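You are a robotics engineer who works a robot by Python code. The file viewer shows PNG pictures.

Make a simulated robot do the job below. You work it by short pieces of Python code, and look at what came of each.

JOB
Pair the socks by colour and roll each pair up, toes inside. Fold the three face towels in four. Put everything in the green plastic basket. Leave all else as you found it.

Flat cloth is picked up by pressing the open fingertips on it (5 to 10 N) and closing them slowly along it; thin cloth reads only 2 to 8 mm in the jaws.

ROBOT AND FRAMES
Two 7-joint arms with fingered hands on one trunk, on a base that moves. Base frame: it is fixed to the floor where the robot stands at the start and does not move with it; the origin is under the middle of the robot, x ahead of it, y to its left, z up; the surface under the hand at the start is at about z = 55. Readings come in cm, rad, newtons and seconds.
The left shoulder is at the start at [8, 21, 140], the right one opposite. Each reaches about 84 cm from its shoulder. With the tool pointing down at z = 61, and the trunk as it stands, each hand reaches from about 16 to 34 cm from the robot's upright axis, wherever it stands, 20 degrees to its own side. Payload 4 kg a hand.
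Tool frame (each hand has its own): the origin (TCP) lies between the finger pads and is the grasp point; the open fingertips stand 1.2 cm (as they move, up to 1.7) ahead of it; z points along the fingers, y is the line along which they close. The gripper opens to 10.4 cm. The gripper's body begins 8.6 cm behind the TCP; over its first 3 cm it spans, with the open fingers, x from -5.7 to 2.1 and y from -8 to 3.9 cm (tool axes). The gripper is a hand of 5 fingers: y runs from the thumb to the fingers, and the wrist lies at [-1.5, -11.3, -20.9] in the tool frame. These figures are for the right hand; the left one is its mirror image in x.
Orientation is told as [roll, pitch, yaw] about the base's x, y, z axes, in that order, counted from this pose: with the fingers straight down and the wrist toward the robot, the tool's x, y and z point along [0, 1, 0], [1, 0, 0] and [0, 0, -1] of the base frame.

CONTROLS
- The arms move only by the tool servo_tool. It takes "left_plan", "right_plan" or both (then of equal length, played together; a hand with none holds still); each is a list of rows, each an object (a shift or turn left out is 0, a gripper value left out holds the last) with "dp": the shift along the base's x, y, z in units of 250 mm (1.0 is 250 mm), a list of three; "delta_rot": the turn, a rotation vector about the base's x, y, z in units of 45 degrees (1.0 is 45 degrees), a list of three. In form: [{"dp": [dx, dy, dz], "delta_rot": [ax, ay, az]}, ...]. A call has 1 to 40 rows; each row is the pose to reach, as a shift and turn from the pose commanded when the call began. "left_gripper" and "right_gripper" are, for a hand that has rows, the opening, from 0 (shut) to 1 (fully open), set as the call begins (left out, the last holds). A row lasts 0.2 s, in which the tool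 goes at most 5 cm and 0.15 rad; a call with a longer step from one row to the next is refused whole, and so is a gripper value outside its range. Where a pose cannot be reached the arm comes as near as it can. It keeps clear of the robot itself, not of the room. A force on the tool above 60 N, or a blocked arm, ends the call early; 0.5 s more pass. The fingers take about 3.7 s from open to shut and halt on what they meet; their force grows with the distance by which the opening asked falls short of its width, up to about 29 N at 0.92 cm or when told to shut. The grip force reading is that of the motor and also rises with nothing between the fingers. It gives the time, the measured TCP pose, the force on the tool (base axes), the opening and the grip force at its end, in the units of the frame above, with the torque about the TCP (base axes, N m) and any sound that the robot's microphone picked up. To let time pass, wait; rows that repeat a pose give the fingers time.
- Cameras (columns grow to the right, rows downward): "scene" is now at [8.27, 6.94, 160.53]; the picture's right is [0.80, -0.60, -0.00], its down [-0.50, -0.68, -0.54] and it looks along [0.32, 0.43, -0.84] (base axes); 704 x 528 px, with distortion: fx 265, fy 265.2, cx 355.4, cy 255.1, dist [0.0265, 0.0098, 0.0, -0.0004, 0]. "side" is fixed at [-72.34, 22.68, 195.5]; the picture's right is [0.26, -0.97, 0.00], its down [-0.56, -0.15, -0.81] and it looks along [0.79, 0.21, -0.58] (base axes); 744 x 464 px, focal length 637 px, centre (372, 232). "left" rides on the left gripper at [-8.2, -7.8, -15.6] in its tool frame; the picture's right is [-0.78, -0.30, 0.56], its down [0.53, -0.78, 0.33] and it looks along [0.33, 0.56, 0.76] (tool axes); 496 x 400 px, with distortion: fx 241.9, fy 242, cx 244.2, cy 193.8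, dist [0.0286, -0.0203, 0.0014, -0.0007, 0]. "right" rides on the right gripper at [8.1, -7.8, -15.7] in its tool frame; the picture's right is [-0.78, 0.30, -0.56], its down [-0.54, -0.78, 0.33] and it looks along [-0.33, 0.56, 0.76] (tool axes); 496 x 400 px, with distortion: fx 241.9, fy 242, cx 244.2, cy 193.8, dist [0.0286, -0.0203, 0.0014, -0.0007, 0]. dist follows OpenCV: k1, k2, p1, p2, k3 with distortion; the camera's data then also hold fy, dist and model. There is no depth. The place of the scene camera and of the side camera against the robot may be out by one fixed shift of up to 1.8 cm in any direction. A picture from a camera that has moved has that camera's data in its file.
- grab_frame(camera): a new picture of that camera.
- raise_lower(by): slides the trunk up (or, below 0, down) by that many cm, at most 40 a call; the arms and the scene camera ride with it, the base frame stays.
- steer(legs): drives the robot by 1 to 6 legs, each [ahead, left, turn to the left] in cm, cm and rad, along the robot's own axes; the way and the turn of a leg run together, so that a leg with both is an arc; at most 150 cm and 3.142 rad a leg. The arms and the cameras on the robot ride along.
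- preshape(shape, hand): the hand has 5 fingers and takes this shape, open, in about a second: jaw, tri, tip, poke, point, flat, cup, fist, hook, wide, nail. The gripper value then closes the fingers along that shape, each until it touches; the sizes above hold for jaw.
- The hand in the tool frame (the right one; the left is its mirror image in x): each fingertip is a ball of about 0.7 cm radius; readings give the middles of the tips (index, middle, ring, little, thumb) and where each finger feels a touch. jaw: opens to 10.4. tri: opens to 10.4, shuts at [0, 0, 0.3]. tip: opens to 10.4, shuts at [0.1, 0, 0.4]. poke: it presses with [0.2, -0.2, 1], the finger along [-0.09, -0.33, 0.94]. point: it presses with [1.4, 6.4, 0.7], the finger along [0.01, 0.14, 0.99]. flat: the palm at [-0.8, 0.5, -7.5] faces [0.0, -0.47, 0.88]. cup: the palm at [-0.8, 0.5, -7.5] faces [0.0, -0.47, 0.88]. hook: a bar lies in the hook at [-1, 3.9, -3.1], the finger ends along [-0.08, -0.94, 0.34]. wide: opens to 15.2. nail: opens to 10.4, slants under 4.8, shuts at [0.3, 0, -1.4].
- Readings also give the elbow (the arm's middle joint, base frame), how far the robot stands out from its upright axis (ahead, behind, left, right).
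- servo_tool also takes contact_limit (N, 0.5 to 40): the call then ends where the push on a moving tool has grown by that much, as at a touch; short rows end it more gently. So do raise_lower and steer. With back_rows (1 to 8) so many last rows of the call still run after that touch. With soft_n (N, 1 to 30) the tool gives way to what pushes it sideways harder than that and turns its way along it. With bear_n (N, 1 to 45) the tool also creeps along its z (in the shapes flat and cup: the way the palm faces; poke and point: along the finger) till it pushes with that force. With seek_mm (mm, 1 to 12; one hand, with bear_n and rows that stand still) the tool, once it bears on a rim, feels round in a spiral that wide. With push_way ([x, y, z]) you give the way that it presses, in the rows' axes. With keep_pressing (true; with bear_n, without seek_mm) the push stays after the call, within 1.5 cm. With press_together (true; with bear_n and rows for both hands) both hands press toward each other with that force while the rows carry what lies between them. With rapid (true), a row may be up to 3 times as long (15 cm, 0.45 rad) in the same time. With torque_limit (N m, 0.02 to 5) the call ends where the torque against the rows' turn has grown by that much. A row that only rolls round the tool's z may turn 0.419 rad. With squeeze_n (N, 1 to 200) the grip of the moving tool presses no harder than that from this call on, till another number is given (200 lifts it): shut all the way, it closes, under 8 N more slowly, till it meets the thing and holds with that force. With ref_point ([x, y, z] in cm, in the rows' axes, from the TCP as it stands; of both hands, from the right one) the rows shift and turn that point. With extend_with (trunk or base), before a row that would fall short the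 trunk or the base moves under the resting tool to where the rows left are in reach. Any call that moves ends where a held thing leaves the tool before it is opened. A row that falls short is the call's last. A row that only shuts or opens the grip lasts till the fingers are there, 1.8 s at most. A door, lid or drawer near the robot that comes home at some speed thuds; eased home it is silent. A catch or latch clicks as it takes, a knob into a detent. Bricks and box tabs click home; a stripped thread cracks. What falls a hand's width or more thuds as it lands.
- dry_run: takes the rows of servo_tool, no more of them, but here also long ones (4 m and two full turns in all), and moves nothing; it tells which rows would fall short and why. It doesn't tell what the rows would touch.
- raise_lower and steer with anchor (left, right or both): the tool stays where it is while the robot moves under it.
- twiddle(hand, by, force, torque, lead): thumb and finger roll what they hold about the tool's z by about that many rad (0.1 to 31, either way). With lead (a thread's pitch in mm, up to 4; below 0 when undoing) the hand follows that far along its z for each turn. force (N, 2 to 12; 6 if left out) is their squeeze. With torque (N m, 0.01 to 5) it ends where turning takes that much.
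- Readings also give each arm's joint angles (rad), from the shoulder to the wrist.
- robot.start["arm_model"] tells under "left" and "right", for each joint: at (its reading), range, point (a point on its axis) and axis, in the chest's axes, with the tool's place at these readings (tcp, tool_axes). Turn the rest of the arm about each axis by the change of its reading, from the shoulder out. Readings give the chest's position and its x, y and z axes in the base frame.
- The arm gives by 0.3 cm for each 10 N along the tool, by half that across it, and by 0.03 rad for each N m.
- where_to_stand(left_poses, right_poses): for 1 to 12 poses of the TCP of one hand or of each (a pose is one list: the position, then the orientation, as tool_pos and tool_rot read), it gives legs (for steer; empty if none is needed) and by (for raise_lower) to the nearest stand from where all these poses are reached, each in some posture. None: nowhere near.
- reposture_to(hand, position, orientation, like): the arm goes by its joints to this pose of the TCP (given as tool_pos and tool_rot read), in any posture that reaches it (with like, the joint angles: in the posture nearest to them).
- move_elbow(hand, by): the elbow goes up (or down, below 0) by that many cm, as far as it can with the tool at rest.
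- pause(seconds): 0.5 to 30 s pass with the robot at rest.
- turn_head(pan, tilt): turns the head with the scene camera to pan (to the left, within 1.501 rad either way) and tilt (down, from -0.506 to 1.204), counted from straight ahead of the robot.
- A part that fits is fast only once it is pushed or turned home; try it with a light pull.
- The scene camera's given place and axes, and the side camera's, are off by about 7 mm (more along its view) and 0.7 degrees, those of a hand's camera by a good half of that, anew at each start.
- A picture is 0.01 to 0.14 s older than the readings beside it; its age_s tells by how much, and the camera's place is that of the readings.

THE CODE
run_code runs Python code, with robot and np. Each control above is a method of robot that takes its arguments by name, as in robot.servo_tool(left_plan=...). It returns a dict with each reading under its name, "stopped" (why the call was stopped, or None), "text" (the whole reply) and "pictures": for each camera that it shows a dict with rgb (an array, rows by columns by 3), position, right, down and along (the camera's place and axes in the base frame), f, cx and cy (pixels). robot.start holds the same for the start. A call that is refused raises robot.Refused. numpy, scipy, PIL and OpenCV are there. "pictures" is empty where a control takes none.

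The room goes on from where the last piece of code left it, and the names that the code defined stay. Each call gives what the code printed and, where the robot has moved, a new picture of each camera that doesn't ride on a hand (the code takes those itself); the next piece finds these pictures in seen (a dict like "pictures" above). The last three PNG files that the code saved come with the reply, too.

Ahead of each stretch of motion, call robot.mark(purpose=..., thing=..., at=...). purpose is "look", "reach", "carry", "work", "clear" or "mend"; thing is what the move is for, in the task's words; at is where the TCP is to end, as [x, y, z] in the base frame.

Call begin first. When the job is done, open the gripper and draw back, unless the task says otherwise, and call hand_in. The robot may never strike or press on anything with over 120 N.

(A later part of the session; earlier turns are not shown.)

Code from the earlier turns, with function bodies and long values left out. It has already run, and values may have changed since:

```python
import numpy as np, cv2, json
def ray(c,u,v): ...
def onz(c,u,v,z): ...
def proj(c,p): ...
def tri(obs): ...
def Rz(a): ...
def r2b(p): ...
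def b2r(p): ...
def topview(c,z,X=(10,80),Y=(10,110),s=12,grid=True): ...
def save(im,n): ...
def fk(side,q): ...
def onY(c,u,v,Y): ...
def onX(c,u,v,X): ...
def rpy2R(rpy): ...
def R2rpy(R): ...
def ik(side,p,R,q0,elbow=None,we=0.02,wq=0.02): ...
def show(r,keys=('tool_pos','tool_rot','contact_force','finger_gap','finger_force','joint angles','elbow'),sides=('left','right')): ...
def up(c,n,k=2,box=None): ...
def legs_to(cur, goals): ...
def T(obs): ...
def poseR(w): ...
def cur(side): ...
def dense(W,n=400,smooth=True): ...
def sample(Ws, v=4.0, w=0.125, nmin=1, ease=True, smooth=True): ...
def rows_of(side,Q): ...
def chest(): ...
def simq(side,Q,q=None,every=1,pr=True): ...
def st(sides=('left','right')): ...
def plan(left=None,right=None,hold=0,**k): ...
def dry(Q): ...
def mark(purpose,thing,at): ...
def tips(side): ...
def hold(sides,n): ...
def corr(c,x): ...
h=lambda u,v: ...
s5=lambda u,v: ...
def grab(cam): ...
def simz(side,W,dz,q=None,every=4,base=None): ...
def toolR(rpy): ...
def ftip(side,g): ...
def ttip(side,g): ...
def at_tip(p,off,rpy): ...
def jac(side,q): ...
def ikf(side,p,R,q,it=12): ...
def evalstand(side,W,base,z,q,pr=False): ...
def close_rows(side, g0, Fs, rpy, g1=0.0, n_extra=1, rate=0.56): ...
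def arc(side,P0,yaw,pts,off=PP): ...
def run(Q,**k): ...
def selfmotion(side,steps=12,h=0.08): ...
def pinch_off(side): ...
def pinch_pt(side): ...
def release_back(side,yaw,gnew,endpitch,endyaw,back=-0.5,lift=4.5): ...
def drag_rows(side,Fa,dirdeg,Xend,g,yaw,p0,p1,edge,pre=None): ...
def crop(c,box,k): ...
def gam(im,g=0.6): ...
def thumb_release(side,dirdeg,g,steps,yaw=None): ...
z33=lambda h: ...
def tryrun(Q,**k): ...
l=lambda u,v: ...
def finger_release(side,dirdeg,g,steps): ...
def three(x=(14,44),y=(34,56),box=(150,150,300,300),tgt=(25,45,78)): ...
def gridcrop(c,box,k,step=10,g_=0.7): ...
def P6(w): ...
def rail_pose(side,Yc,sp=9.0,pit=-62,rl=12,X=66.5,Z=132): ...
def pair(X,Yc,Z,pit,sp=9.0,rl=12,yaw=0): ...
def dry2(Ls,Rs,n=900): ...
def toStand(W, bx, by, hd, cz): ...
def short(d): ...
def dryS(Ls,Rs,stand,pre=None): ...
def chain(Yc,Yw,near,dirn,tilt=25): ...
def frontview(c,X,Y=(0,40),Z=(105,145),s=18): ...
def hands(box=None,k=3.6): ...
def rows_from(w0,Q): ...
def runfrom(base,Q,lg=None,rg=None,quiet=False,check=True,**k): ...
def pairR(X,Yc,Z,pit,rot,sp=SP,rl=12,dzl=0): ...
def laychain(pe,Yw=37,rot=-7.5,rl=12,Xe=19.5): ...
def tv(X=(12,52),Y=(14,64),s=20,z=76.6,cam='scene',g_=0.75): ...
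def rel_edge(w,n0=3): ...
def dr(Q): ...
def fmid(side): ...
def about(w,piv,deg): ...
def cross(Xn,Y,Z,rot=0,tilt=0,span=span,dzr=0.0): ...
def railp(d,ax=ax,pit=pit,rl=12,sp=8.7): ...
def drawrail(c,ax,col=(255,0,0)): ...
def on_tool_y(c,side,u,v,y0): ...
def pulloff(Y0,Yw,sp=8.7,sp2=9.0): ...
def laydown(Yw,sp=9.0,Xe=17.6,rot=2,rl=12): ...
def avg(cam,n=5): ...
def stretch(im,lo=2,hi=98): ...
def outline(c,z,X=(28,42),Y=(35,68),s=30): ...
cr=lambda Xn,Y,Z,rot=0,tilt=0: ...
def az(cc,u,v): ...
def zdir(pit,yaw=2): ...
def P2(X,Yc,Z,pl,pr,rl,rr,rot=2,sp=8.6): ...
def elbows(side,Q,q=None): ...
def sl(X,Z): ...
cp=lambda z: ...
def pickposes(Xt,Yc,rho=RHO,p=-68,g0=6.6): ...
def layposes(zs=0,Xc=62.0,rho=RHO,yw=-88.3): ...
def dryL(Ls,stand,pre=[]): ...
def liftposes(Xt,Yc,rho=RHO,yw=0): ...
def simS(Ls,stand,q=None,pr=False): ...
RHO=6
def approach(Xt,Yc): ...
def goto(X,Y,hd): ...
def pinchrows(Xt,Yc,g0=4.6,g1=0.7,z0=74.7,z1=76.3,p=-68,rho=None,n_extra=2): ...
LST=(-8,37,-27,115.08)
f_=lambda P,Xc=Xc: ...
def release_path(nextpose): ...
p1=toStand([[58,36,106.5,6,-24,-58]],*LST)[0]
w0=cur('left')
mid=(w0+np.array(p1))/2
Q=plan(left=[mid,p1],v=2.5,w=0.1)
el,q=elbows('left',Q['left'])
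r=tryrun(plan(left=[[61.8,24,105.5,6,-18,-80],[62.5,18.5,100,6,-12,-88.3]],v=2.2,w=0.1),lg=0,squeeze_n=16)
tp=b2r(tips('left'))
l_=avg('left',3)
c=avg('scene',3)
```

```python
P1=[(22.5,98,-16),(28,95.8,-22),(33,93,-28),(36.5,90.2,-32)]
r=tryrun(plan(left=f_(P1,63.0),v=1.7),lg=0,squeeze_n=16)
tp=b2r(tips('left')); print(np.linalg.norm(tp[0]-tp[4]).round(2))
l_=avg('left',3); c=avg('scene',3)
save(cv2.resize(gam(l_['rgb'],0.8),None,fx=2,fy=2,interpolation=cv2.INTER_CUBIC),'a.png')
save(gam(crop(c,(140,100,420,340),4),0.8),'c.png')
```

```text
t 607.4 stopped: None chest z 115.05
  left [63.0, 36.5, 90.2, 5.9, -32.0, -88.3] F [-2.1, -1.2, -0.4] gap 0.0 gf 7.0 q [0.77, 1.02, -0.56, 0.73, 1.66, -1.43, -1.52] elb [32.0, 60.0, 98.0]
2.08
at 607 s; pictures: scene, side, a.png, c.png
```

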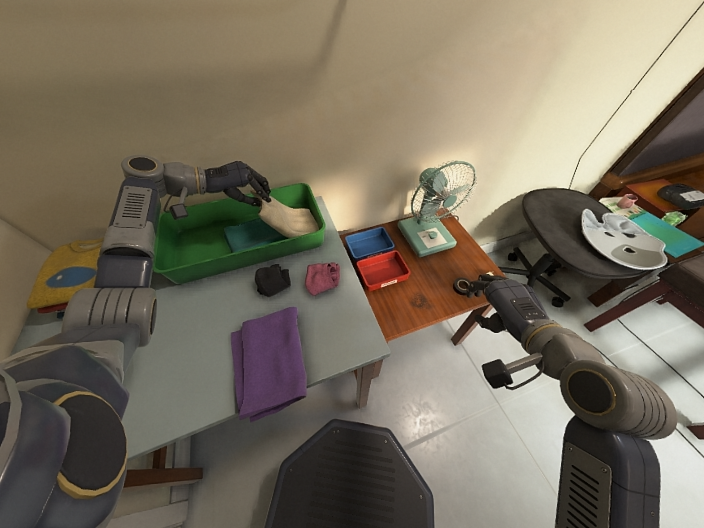

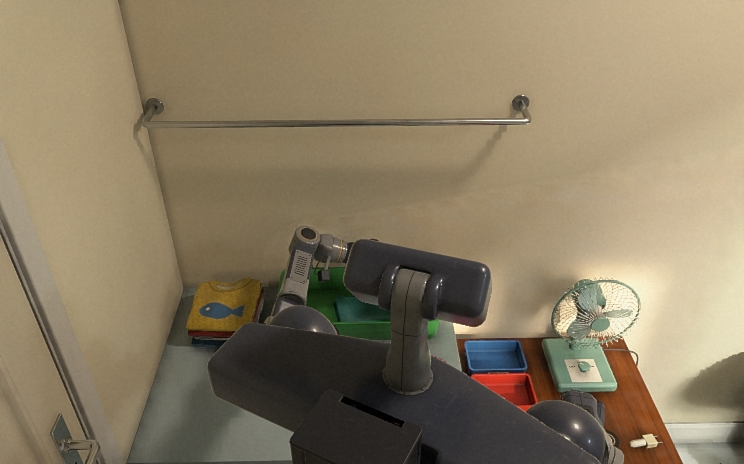

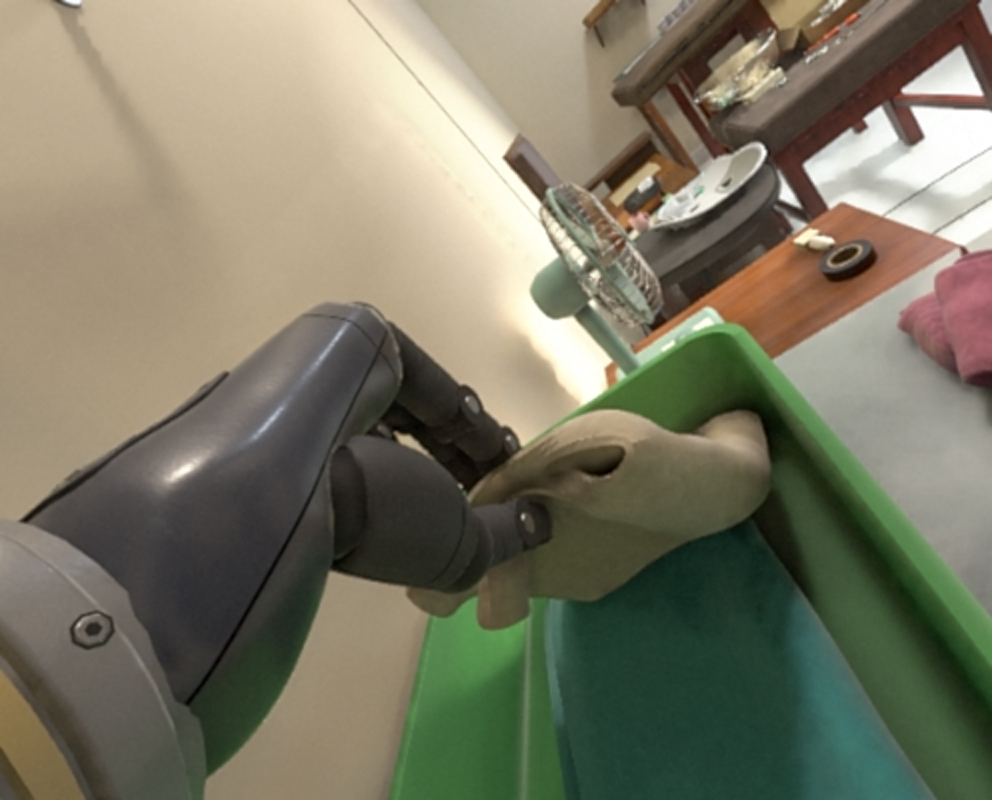

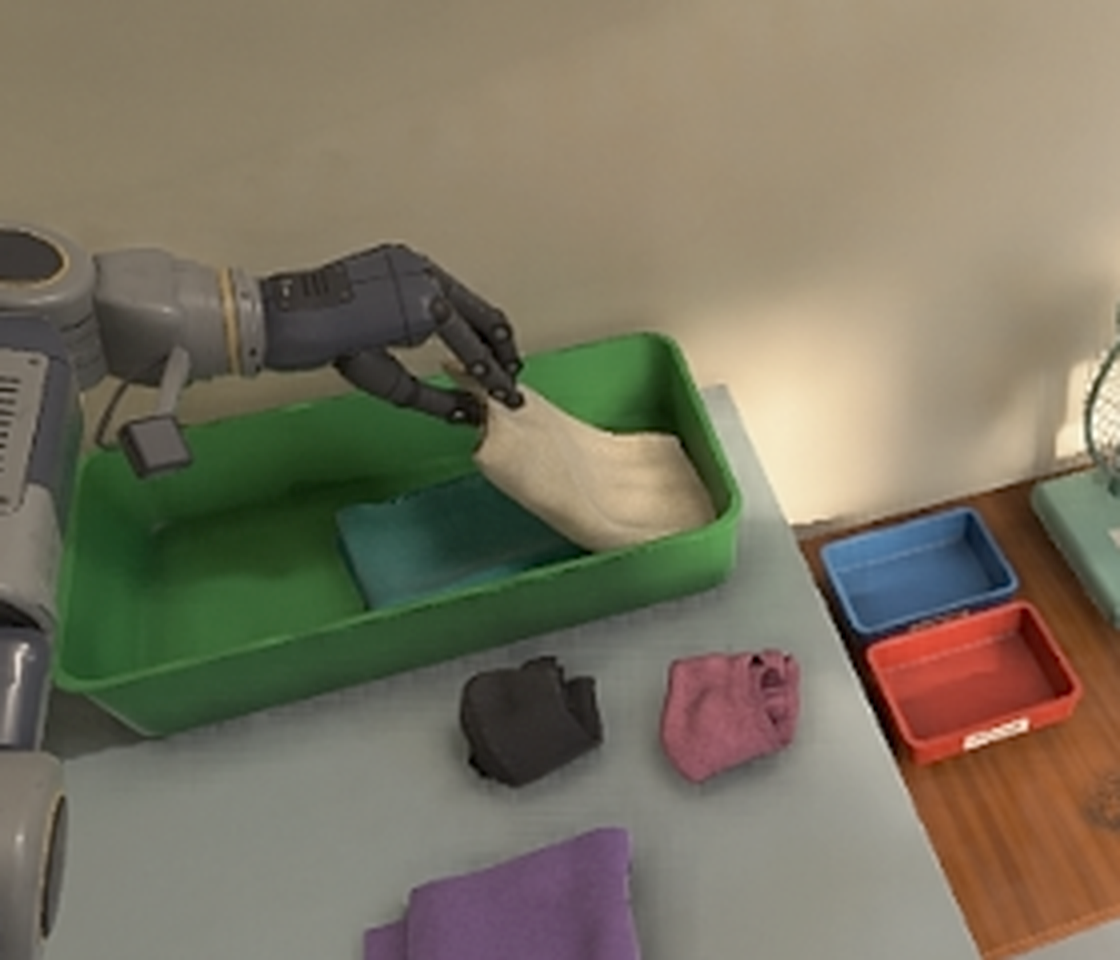

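```python
P2=[(40.3,88.2,-33),(43.2,85.6,-33),(45.5,83.0,-31),(46.9,81.0,-29)]
r=tryrun(plan(left=f_(P2,63.0),v=1.3),lg=0,squeeze_n=16)
tp=b2r(tips('left')); print(tp.round(1),np.linalg.norm(tp[0]-tp[4]).round(2))
l_=avg('left',3); c=avg('scene',3)
save(cv2.resize(gam(l_['rgb'],0.7),None,fx=2,fy=2,interpolation=cv2.INTER_CUBIC),'a.png')
save(topview(c,80.5,X=(45,82),Y=(18,70),s=18),'b.png')
save(gam(crop(c,(140,140,360,300),5),0.8),'c.png')
```

```text
t 610.4 stopped: None chest z 115.18
  left [62.6, 46.9, 81.1, 6.3, -28.9, -88.3] F [-0.7, -1.6, 1.0] gap 0.0 gf 7.4 q [0.85, 1.06, -0.57, 0.34, 1.66, -1.54, -1.91] elb [32.0, 62.0, 99.0]
[[62.  46.2 80.8]
 [63.8 46.3 81.1]
 [65.3 47.2 81.3]
 [66.7 47.7 82.7]
 [62.2 48.1 79.8]] 2.17
at 611 s; pictures: scene, side, a.png, b.png, c.png
```

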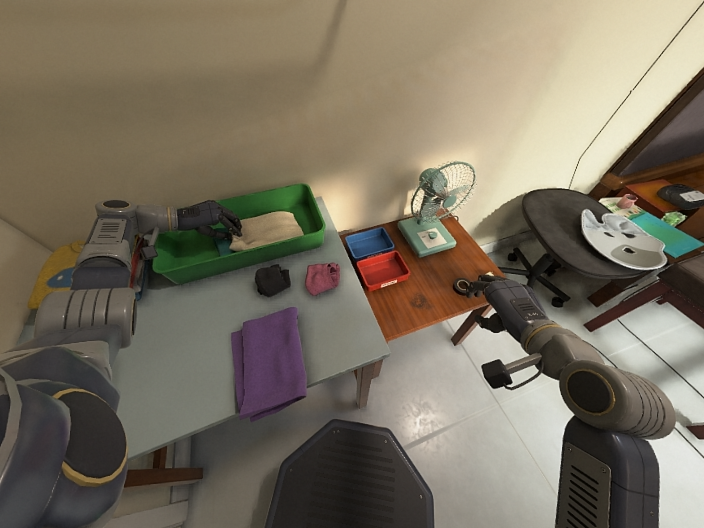

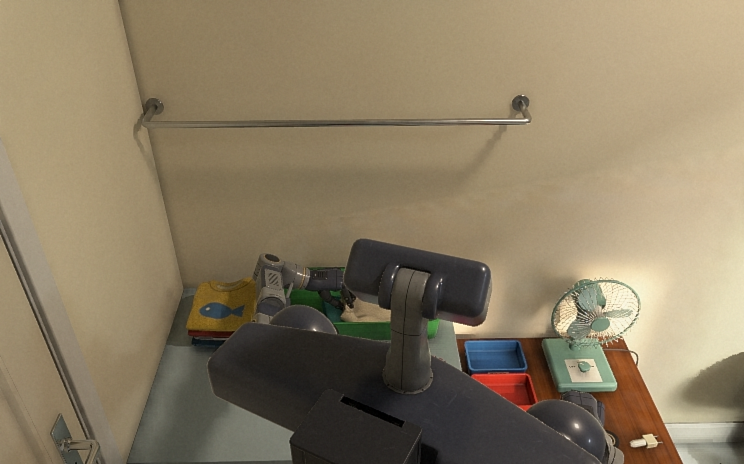

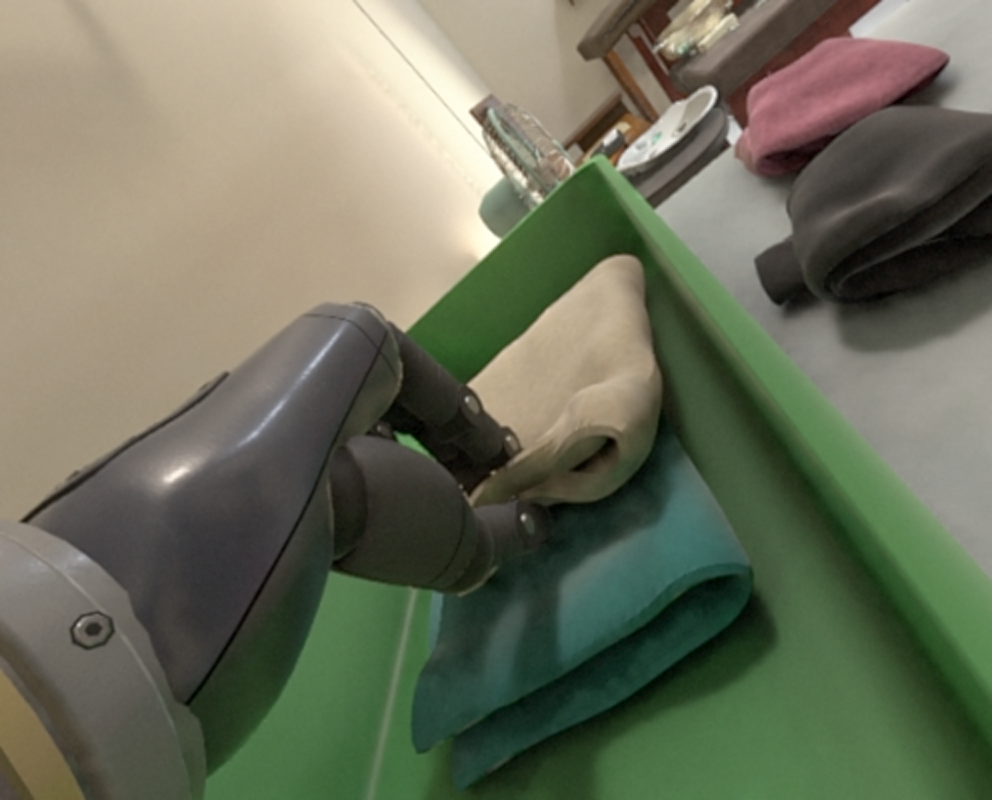

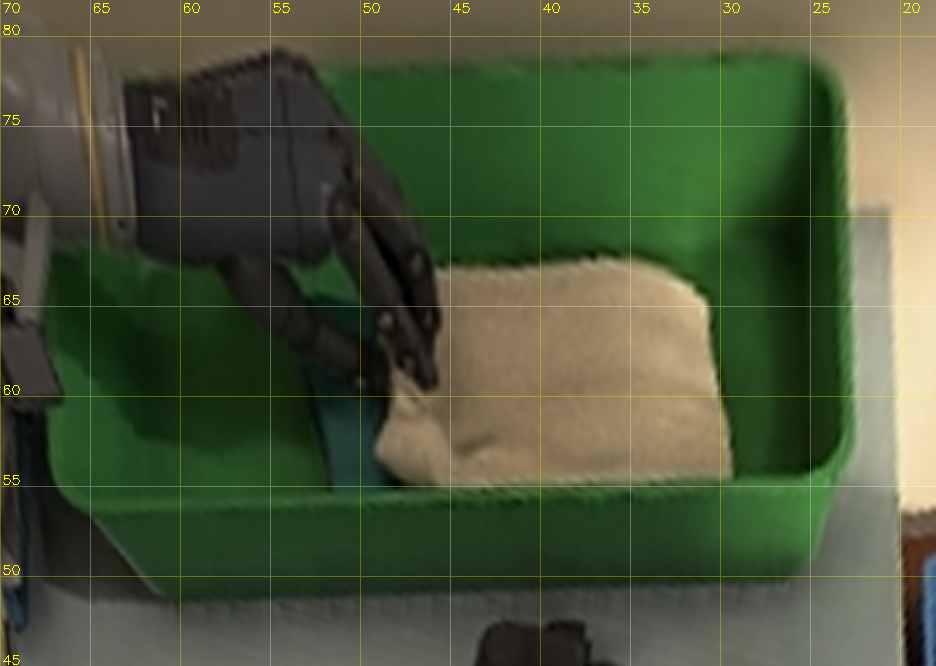

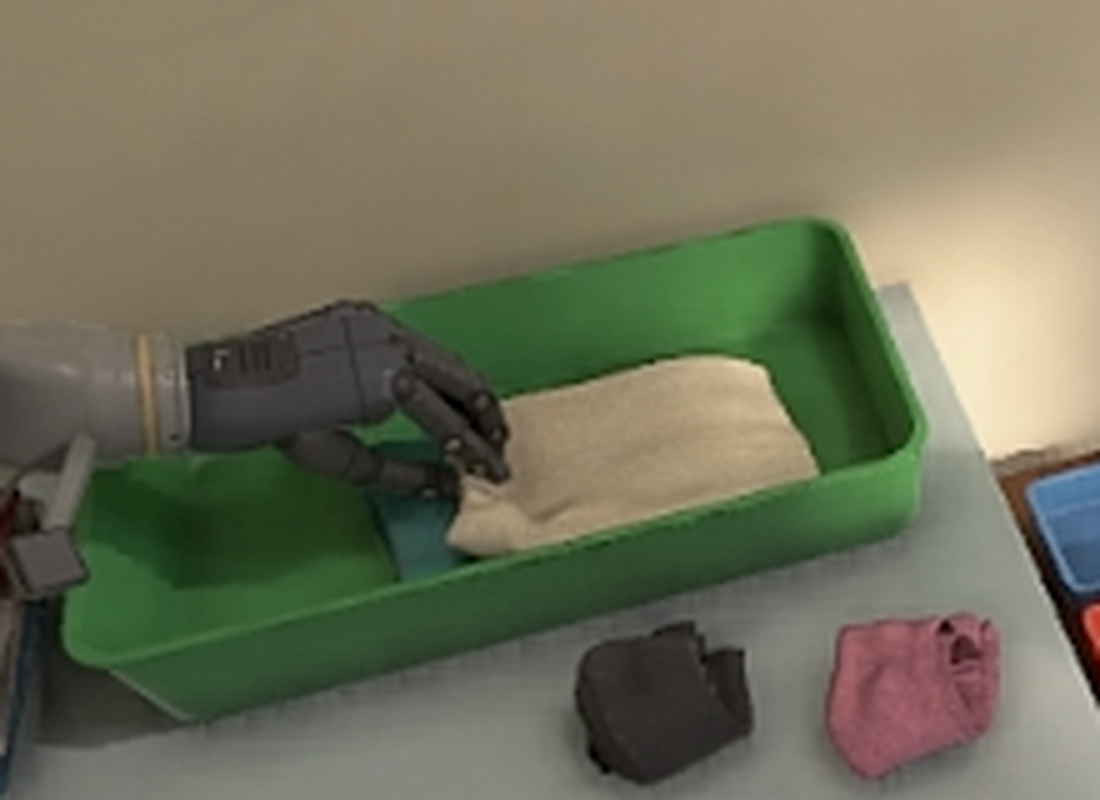

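```python
Xt=18.6
PST=(-22.1,22.0,-14.7,115.08)
nxt=toStand([[Xt+2.2,48,88,6,-12,0]],*PST)[0]; print(np.round(nxt,1))
Q=release_path(nxt); print(dr(Q)); 
el,q=elbows('left',Q['left']); print(el[::3].round(0),q.round(2))
for Yc in (49.2,42.5):
    ap,opn,pin=approach(Xt,Yc); o_,rows=pinchrows(Xt,Yc)
    out=simS([[Xt+2.2,48,88,6,-12,0]]+ap[1:]+[o_,rows[-1]],PST,q=q)
    print(Yc,out[::3].round(2),out[:,7].max())
```

```text
[ 39.9  52.7  88.1   6.  -12.  -12.5]
OK
[[32. 62. 99.]
 [32. 63. 99.]
 [31. 64. 99.]
 [28. 66. 97.]
 [22. 66. 92.]
 [16. 63. 88.]
 [ 6. 50. 85.]] [ 1.47 -0.16 -0.73  2.38  0.22 -1.46 -0.5 ]
49.2 [[  1.48  -0.32  -0.62   2.39   0.29  -1.34  -0.67   0.     5.64  10.11
  -27.98]
 [  1.49  -0.74  -0.09   2.21   1.21  -1.04  -1.59   0.     5.75  -0.82
  -20.75]
 [  1.59  -0.71   0.04   1.84   1.77  -1.3   -2.1    0.     8.27  -0.19
  -21.48]
 [  1.65  -0.56  -0.08   1.52   1.97  -1.41  -2.32   0.     9.     3.16
  -24.27]] 0.0003584650441733732
42.5 [[ 1.450e+00 -3.500e-01 -6.400e-01  2.400e+00  2.400e-01 -1.310e+00
  -6.500e-01  0.000e+00  5.140e+00  9.230e+00 -2.758e+01]
 [ 1.130e+00 -9.500e-01 -1.400e-01  2.250e+00  1.290e+00 -6.100e-01
  -1.680e+00  0.000e+00 -3.500e+00 -2.200e+00 -1.572e+01]
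 [ 1.330e+00 -9.200e-01 -2.000e-02  1.870e+00  1.990e+00 -1.090e+00
  -2.370e+00  0.000e+00  1.730e+00 -3.490e+00 -1.663e+01]
 [ 1.400e+00 -7.200e-01 -1.100e-01  1.550e+00  2.160e+00 -1.290e+00
  -2.550e+00  0.000e+00  4.000e+00 -1.000e-01 -2.124e+01]] 0.0006152022868488439
at 611 s; pictures: scene, side
```

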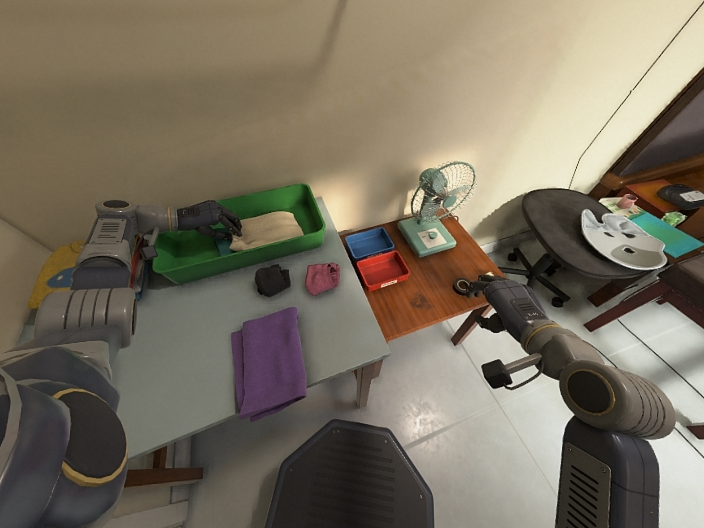

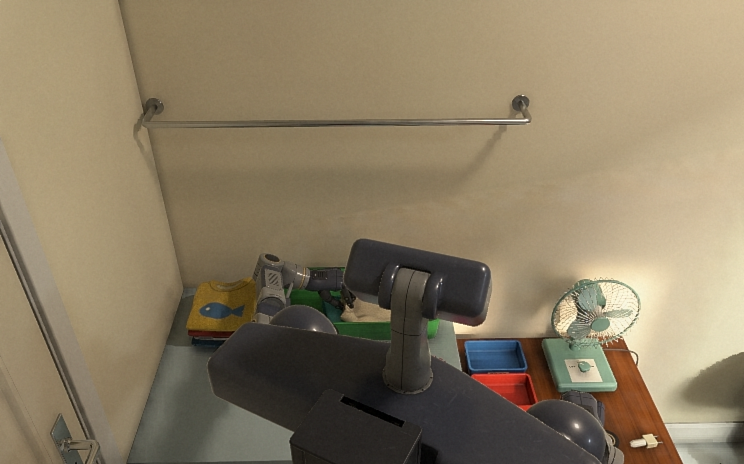

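```python
def release_path(nextpose):
    w=cur('left')
    Q1=np.array([w+np.array(d) for d in [[0,0.05,0.25,0,0.5,0],[0,0.25,0.55,0,1,0],[0,0.5,0.85,0,2,0],[0,0.8,1.15,0,3,0],[0,1.15,1.55,0,4,0],[-0.1,1.5,2.2,0,5,0],[-0.2,1.7,3.4,0,6,0],[-0.4,1.7,5.4,0,8,0]]])
    Q2=sample({'left':[Q1[-1],[59,w[1]+1.5,94,RHO,-18,-72],[49,51,94.5,RHO,-14,-40],nextpose]})['left']
    return {'left':np.vstack([Q1,Q2])}
mark('clear','beige face towel',nxt)
r=tryrun(release_path(nxt),lg=3.8)
l_=avg('left',3); c=avg('scene',4)
save(topview(c,80.5,X=(45,82),Y=(18,70),s=18),'b.png')
save(gam(crop(c,(140,140,360,300),5),0.8),'c.png')
```

```text
t 615.9 stopped: None chest z 115.15
  left [40.0, 52.8, 88.1, 5.9, -12.2, -12.7] F [0.8, -0.0, 0.1] gap 3.94 gf 0.1 q [1.54, -0.17, -0.78, 2.38, 0.22, -1.46, -0.52] elb [4.0, 47.0, 86.0]
at 616 s; pictures: scene, side, b.png, c.png
```

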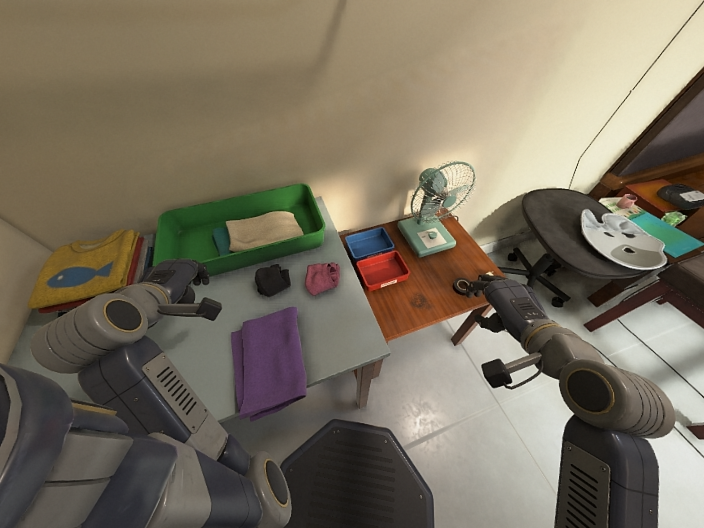

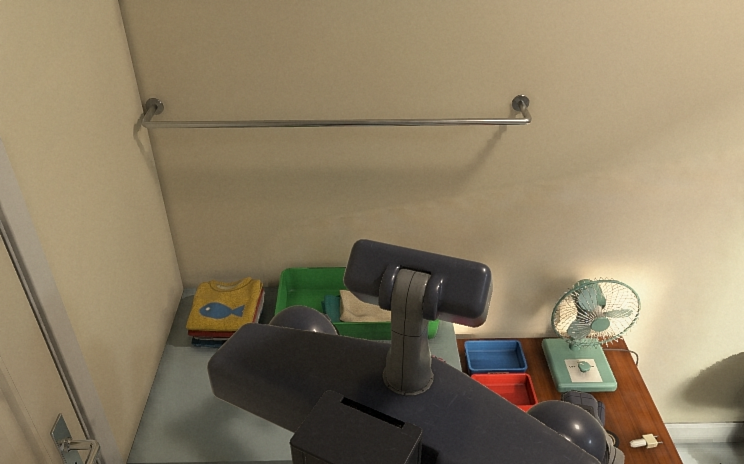

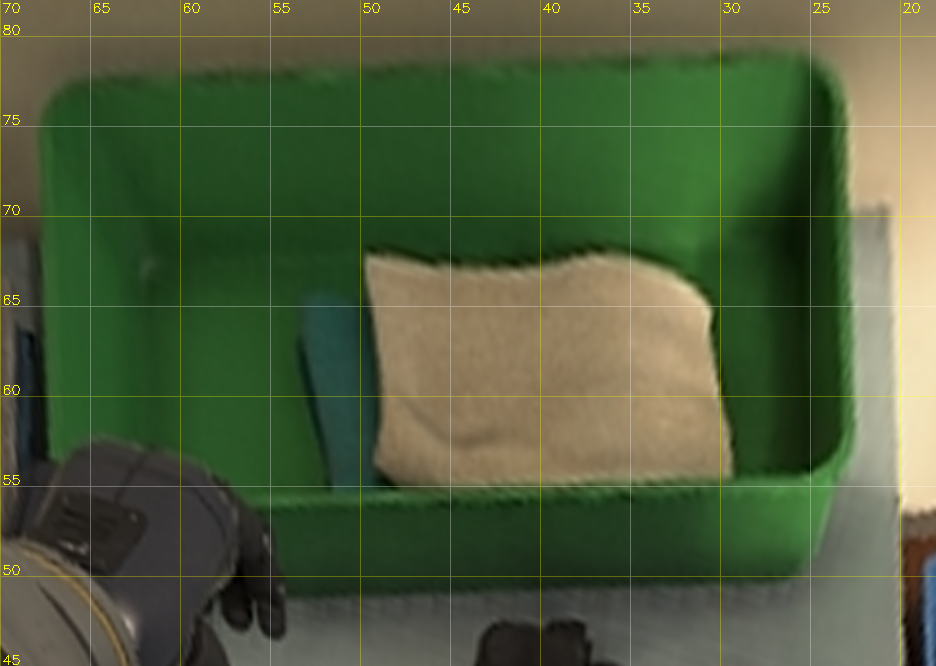

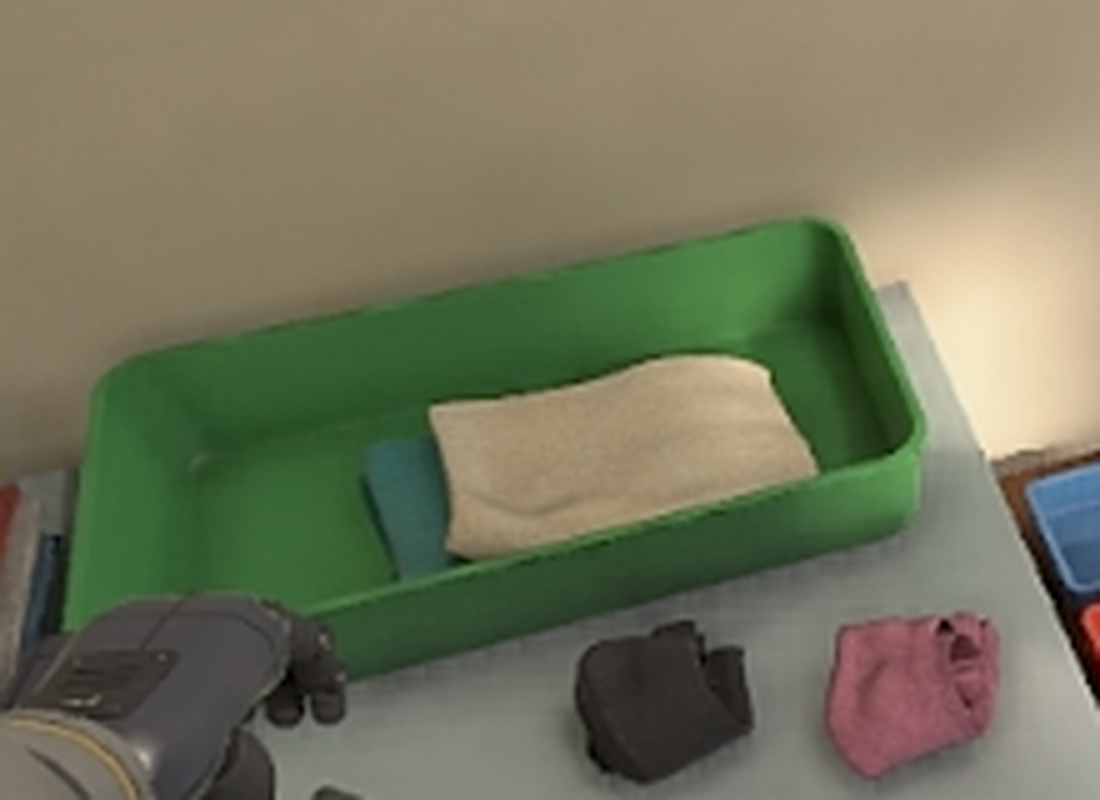

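```python
mark('reach','purple face towel',[18,49,77.5])
goto(*PST[:3]); st()
c=avg('scene',4); l_=avg('left',4); s_=avg('side',4)
save(gam(topview(l_,77.0,X=(10,42),Y=(30,58),s=28),0.7),'a.png')
save(gam(topview(s_,77.0,X=(10,42),Y=(30,58),s=28),0.7),'b.png')
save(cv2.resize(gam(l_['rgb'],0.7),None,fx=2,fy=2,interpolation=cv2.INTER_CUBIC),'c.png')
```

```text
base [-22.  22.   0.] -14.7 None
t 618.0 stopped: None chest z 115.15
  left [20.9, 48.1, 88.1, 5.9, -12.2, -0.2] F [-1.0, -0.2, -0.1] gap 3.94 gf 0.0 q [1.54, -0.18, -0.78, 2.38, 0.22, -1.46, -0.52] elb [-13.0, 35.0, 86.0]
  right [12.1, -7.2, 88.1, 0.2, -23.8, 1.7] F [-0.3, -1.8, -0.7] gap 3.25 gf 0.1 q [-0.25, -0.3, 0.51, 2.32, 0.61, -1.08, -0.45] elb [-30.0, 1.0, 87.0]
at 618 s; pictures: scene, side, a.png, b.png, c.png
```

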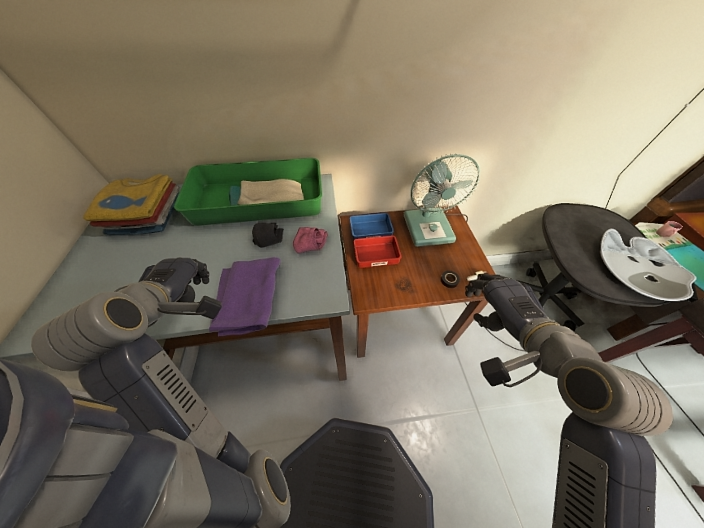

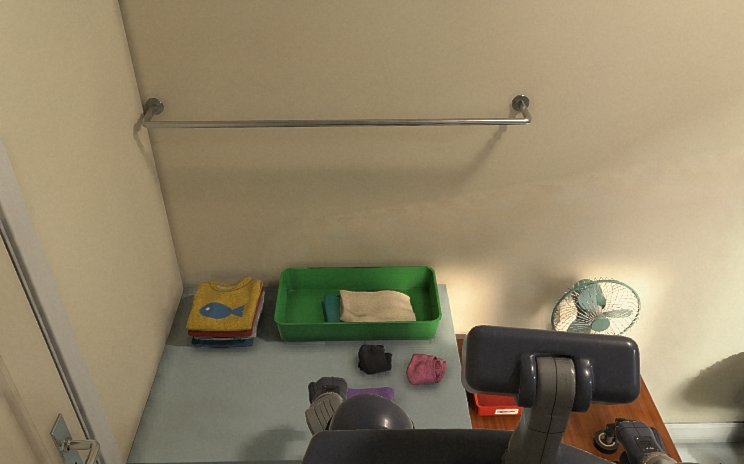

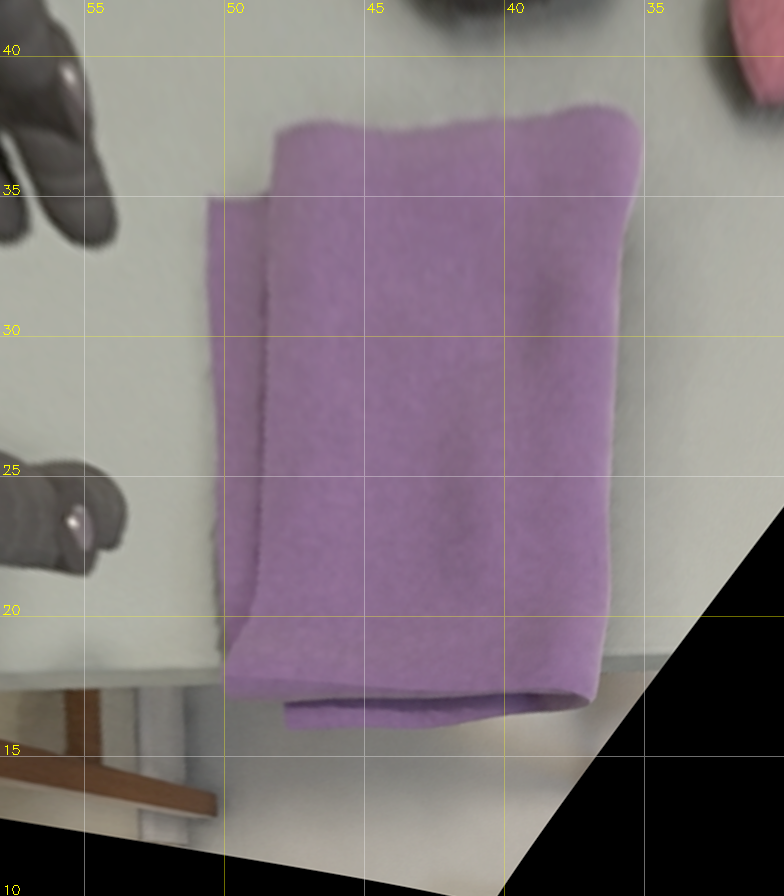

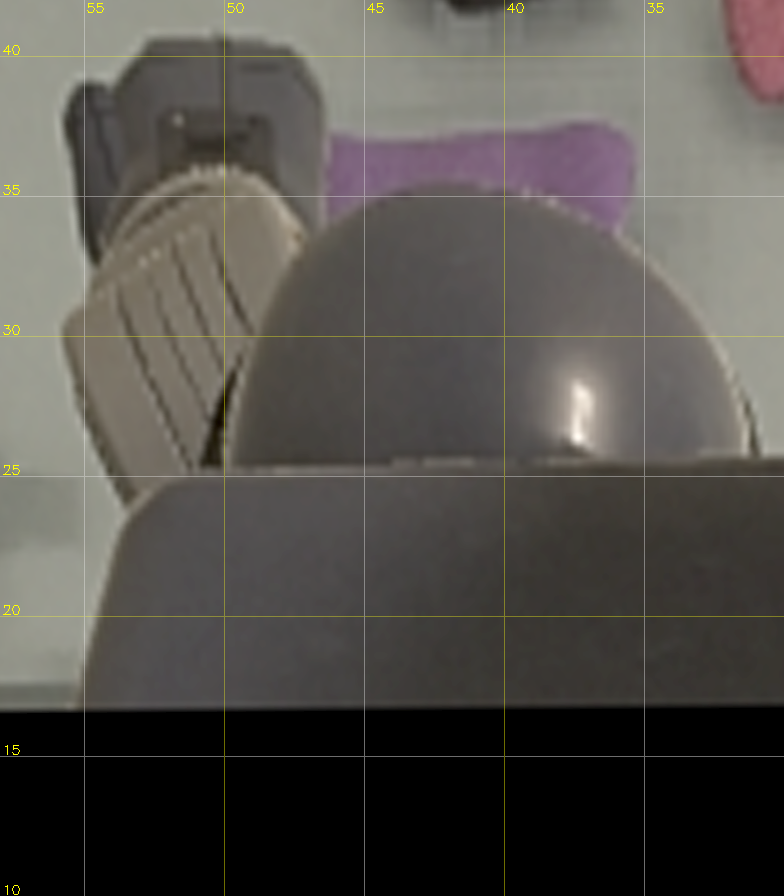

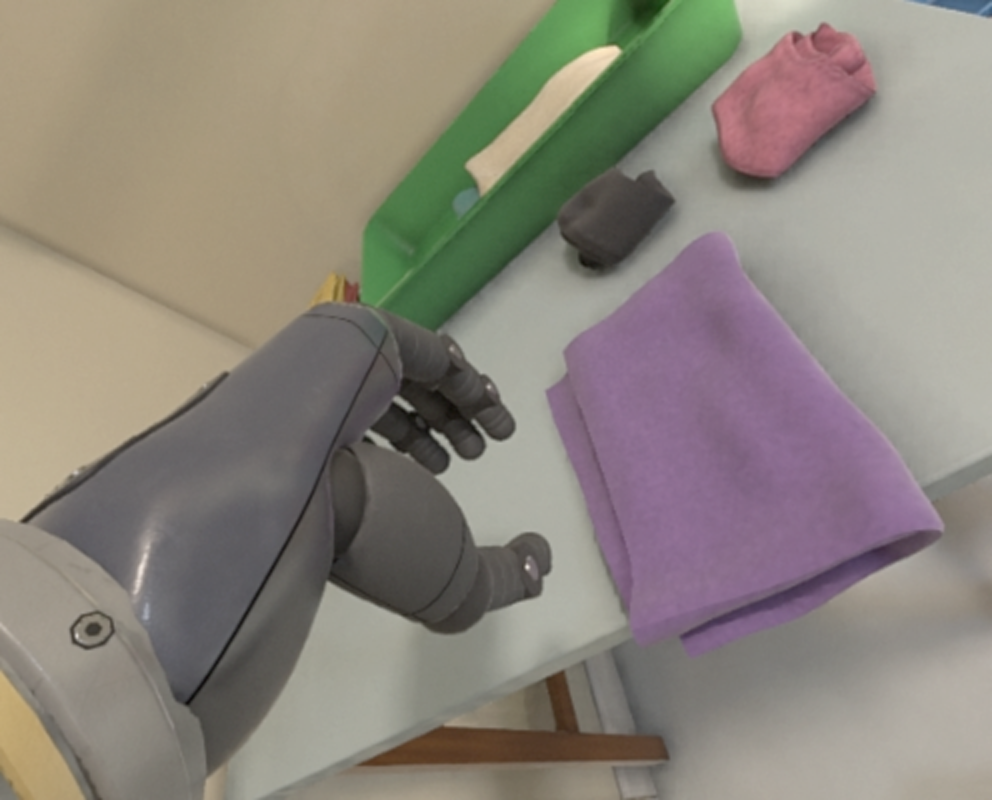

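```python
Yc=49.15
ap,opn,pin=approach(Xt,Yc)
print(np.round(ap,1))
r=tryrun(plan(left=ap[1:],v=3),lg=5.0)
l_=avg('left',4)
save(cv2.resize(gam(l_['rgb'],0.7),None,fx=2,fy=2,interpolation=cv2.INTER_CUBIC),'a.png')
save(gam(frontview(l_,17.0,Y=(32,56),Z=(70,84),s=40),0.7),'b.png')
print(b2r(tips('left')).round(1))
```

```text
[[ 20.   49.2  86.    6.  -12.    0. ]
 [ 15.5  48.8  81.5   6.  -42.    2. ]
 [ 14.1  48.8  78.1   6.  -68.    2. ]]
t 621.0 stopped: None chest z 115.18
  left [14.1, 48.8, 78.0, 6.2, -68.1, 1.9] F [-0.6, 3.2, 1.5] gap 4.95 gf 0.1 q [1.56, -0.61, 0.07, 1.54, 2.02, -1.5, -2.31] elb [-14.0, 22.0, 92.0]
[[15.8 48.3 80.9]
 [15.5 49.9 80.9]
 [14.9 51.6 81.1]
 [13.8 52.9 81.9]
 [13.3 48.7 75. ]]
at 621 s; pictures: scene, side, a.png, b.png
```

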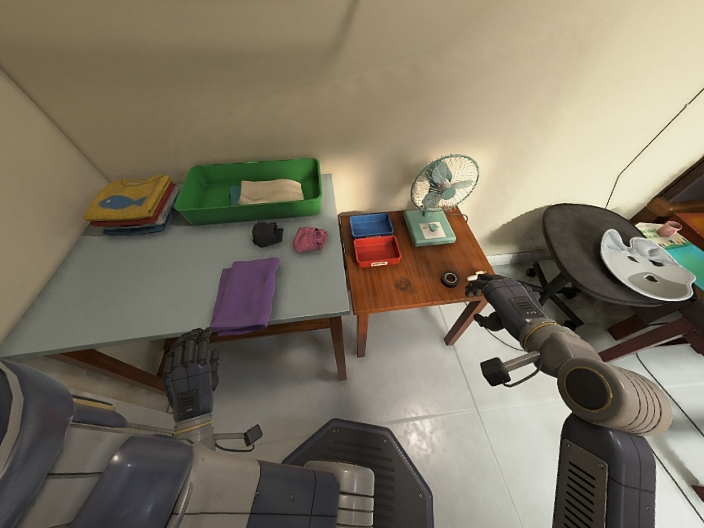

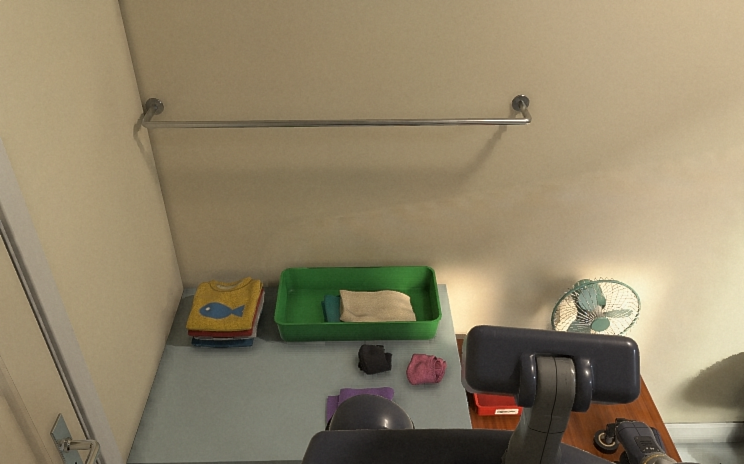

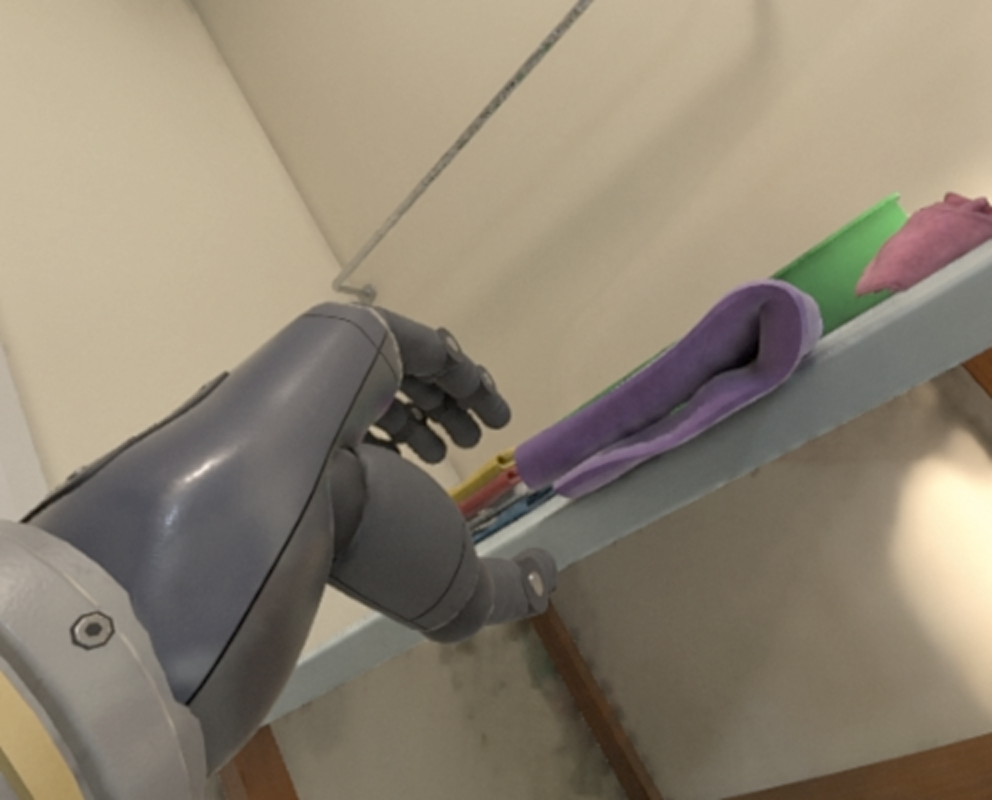

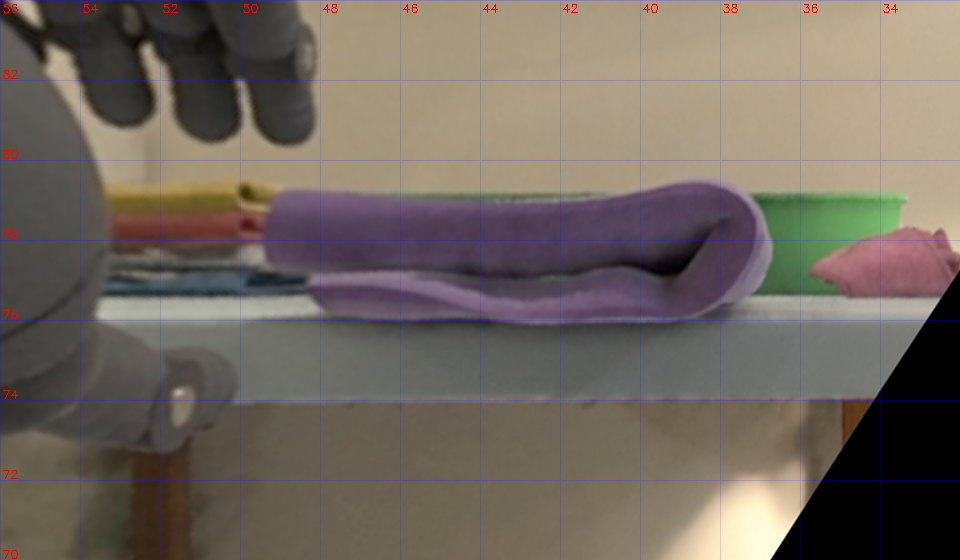

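```python
mark('mend','purple face towel',[18.2,48.8,78.4])
rpy=[RHO,-68,2]; g0=4.2; g1=0.35; Ym=48.8
o_=at_tip([17.6,Ym,75.5],ttip('left',g0),rpy)
n=7; rows=[]
for i in range(1,n+1):
    g=max(g1,g0-0.56*i); t_=(g0-g)/(g0-g1)
    z=np.interp(t_,[0,0.55,1],[75.5,76.95,77.4]); X_=np.interp(t_,[0,0.45,0.8,1],[17.6,17.65,18.1,18.15])
    rows.append(at_tip([X_,Ym-0.15*t_,z],ttip('left',g),rpy))
rows=np.array(rows+[rows[-1]]*2); print(np.round(o_,1),rows.round(1))
r=tryrun(plan(left=[o_],v=1.3),lg=g0)
print(b2r(tips('left')).round(1))
if r is not None and not r['stopped']:
    l0=avg('left',2)
    r=runfrom({'left':o_},{'left':rows},lg=0,squeeze_n=14)
    tp=b2r(tips('left')); print(tp.round(1), np.linalg.norm(tp[0]-tp[4]).round(2))
    l_=avg('left',3)
    save(np.hstack([gam(crop(l0,(200,110,430,330),3.4),0.7),gam(crop(l_,(200,110,430,330),3.4),0.7)]),'a.png')
    save(gam(frontview(l_,17.0,Y=(32,56),Z=(70,84),s=40),0.7),'b.png')
```

```text
[ 18.4  48.8  78.3   6.  -68.    2. ] [[ 18.3  48.8  78.4   6.  -68.    2. ]
 [ 18.2  48.7  78.5   6.  -68.    2. ]
 [ 18.1  48.7  78.6   6.  -68.    2. ]
 [ 18.2  48.7  78.7   6.  -68.    2. ]
 [ 18.3  48.7  78.6   6.  -68.    2. ]
 [ 18.3  48.6  78.5   6.  -68.    2. ]
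 [ 18.2  48.6  78.4   6.  -68.    2. ]
 [ 18.2  48.6  78.4   6.  -68.    2. ]
 [ 18.2  48.6  78.4   6.  -68.    2. ]]
t 622.4 stopped: None chest z 115.15
  left [18.4, 48.9, 78.2, 6.2, -68.0, 2.0] F [-1.0, 2.2, 0.7] gap 4.22 gf 0.1 q [1.53, -0.57, -0.07, 1.53, 2.04, -1.34, -2.35] elb [-15.0, 23.0, 91.0]
[[19.8 48.3 80.6]
 [19.6 50.2 80.7]
 [19.2 51.7 81. ]
 [17.9 53.  81.7]
 [17.7 48.9 75.4]]
t 624.6 stopped: None chest z 115.15
  left [18.3, 48.7, 78.4, 6.2, -68.1, 2.0] F [-0.4, 2.4, -0.1] gap 0.0 gf 5.0 q [1.53, -0.58, -0.06, 1.54, 2.04, -1.34, -2.35] elb [-15.0, 23.0, 91.0]
[[19.1 48.2 78.9]
 [18.7 49.8 78.5]
 [18.  51.4 78.4]
 [16.7 52.8 79.2]
 [18.3 48.8 77.1]] 2.03
at 625 s; pictures: scene, side, a.png, b.png
```

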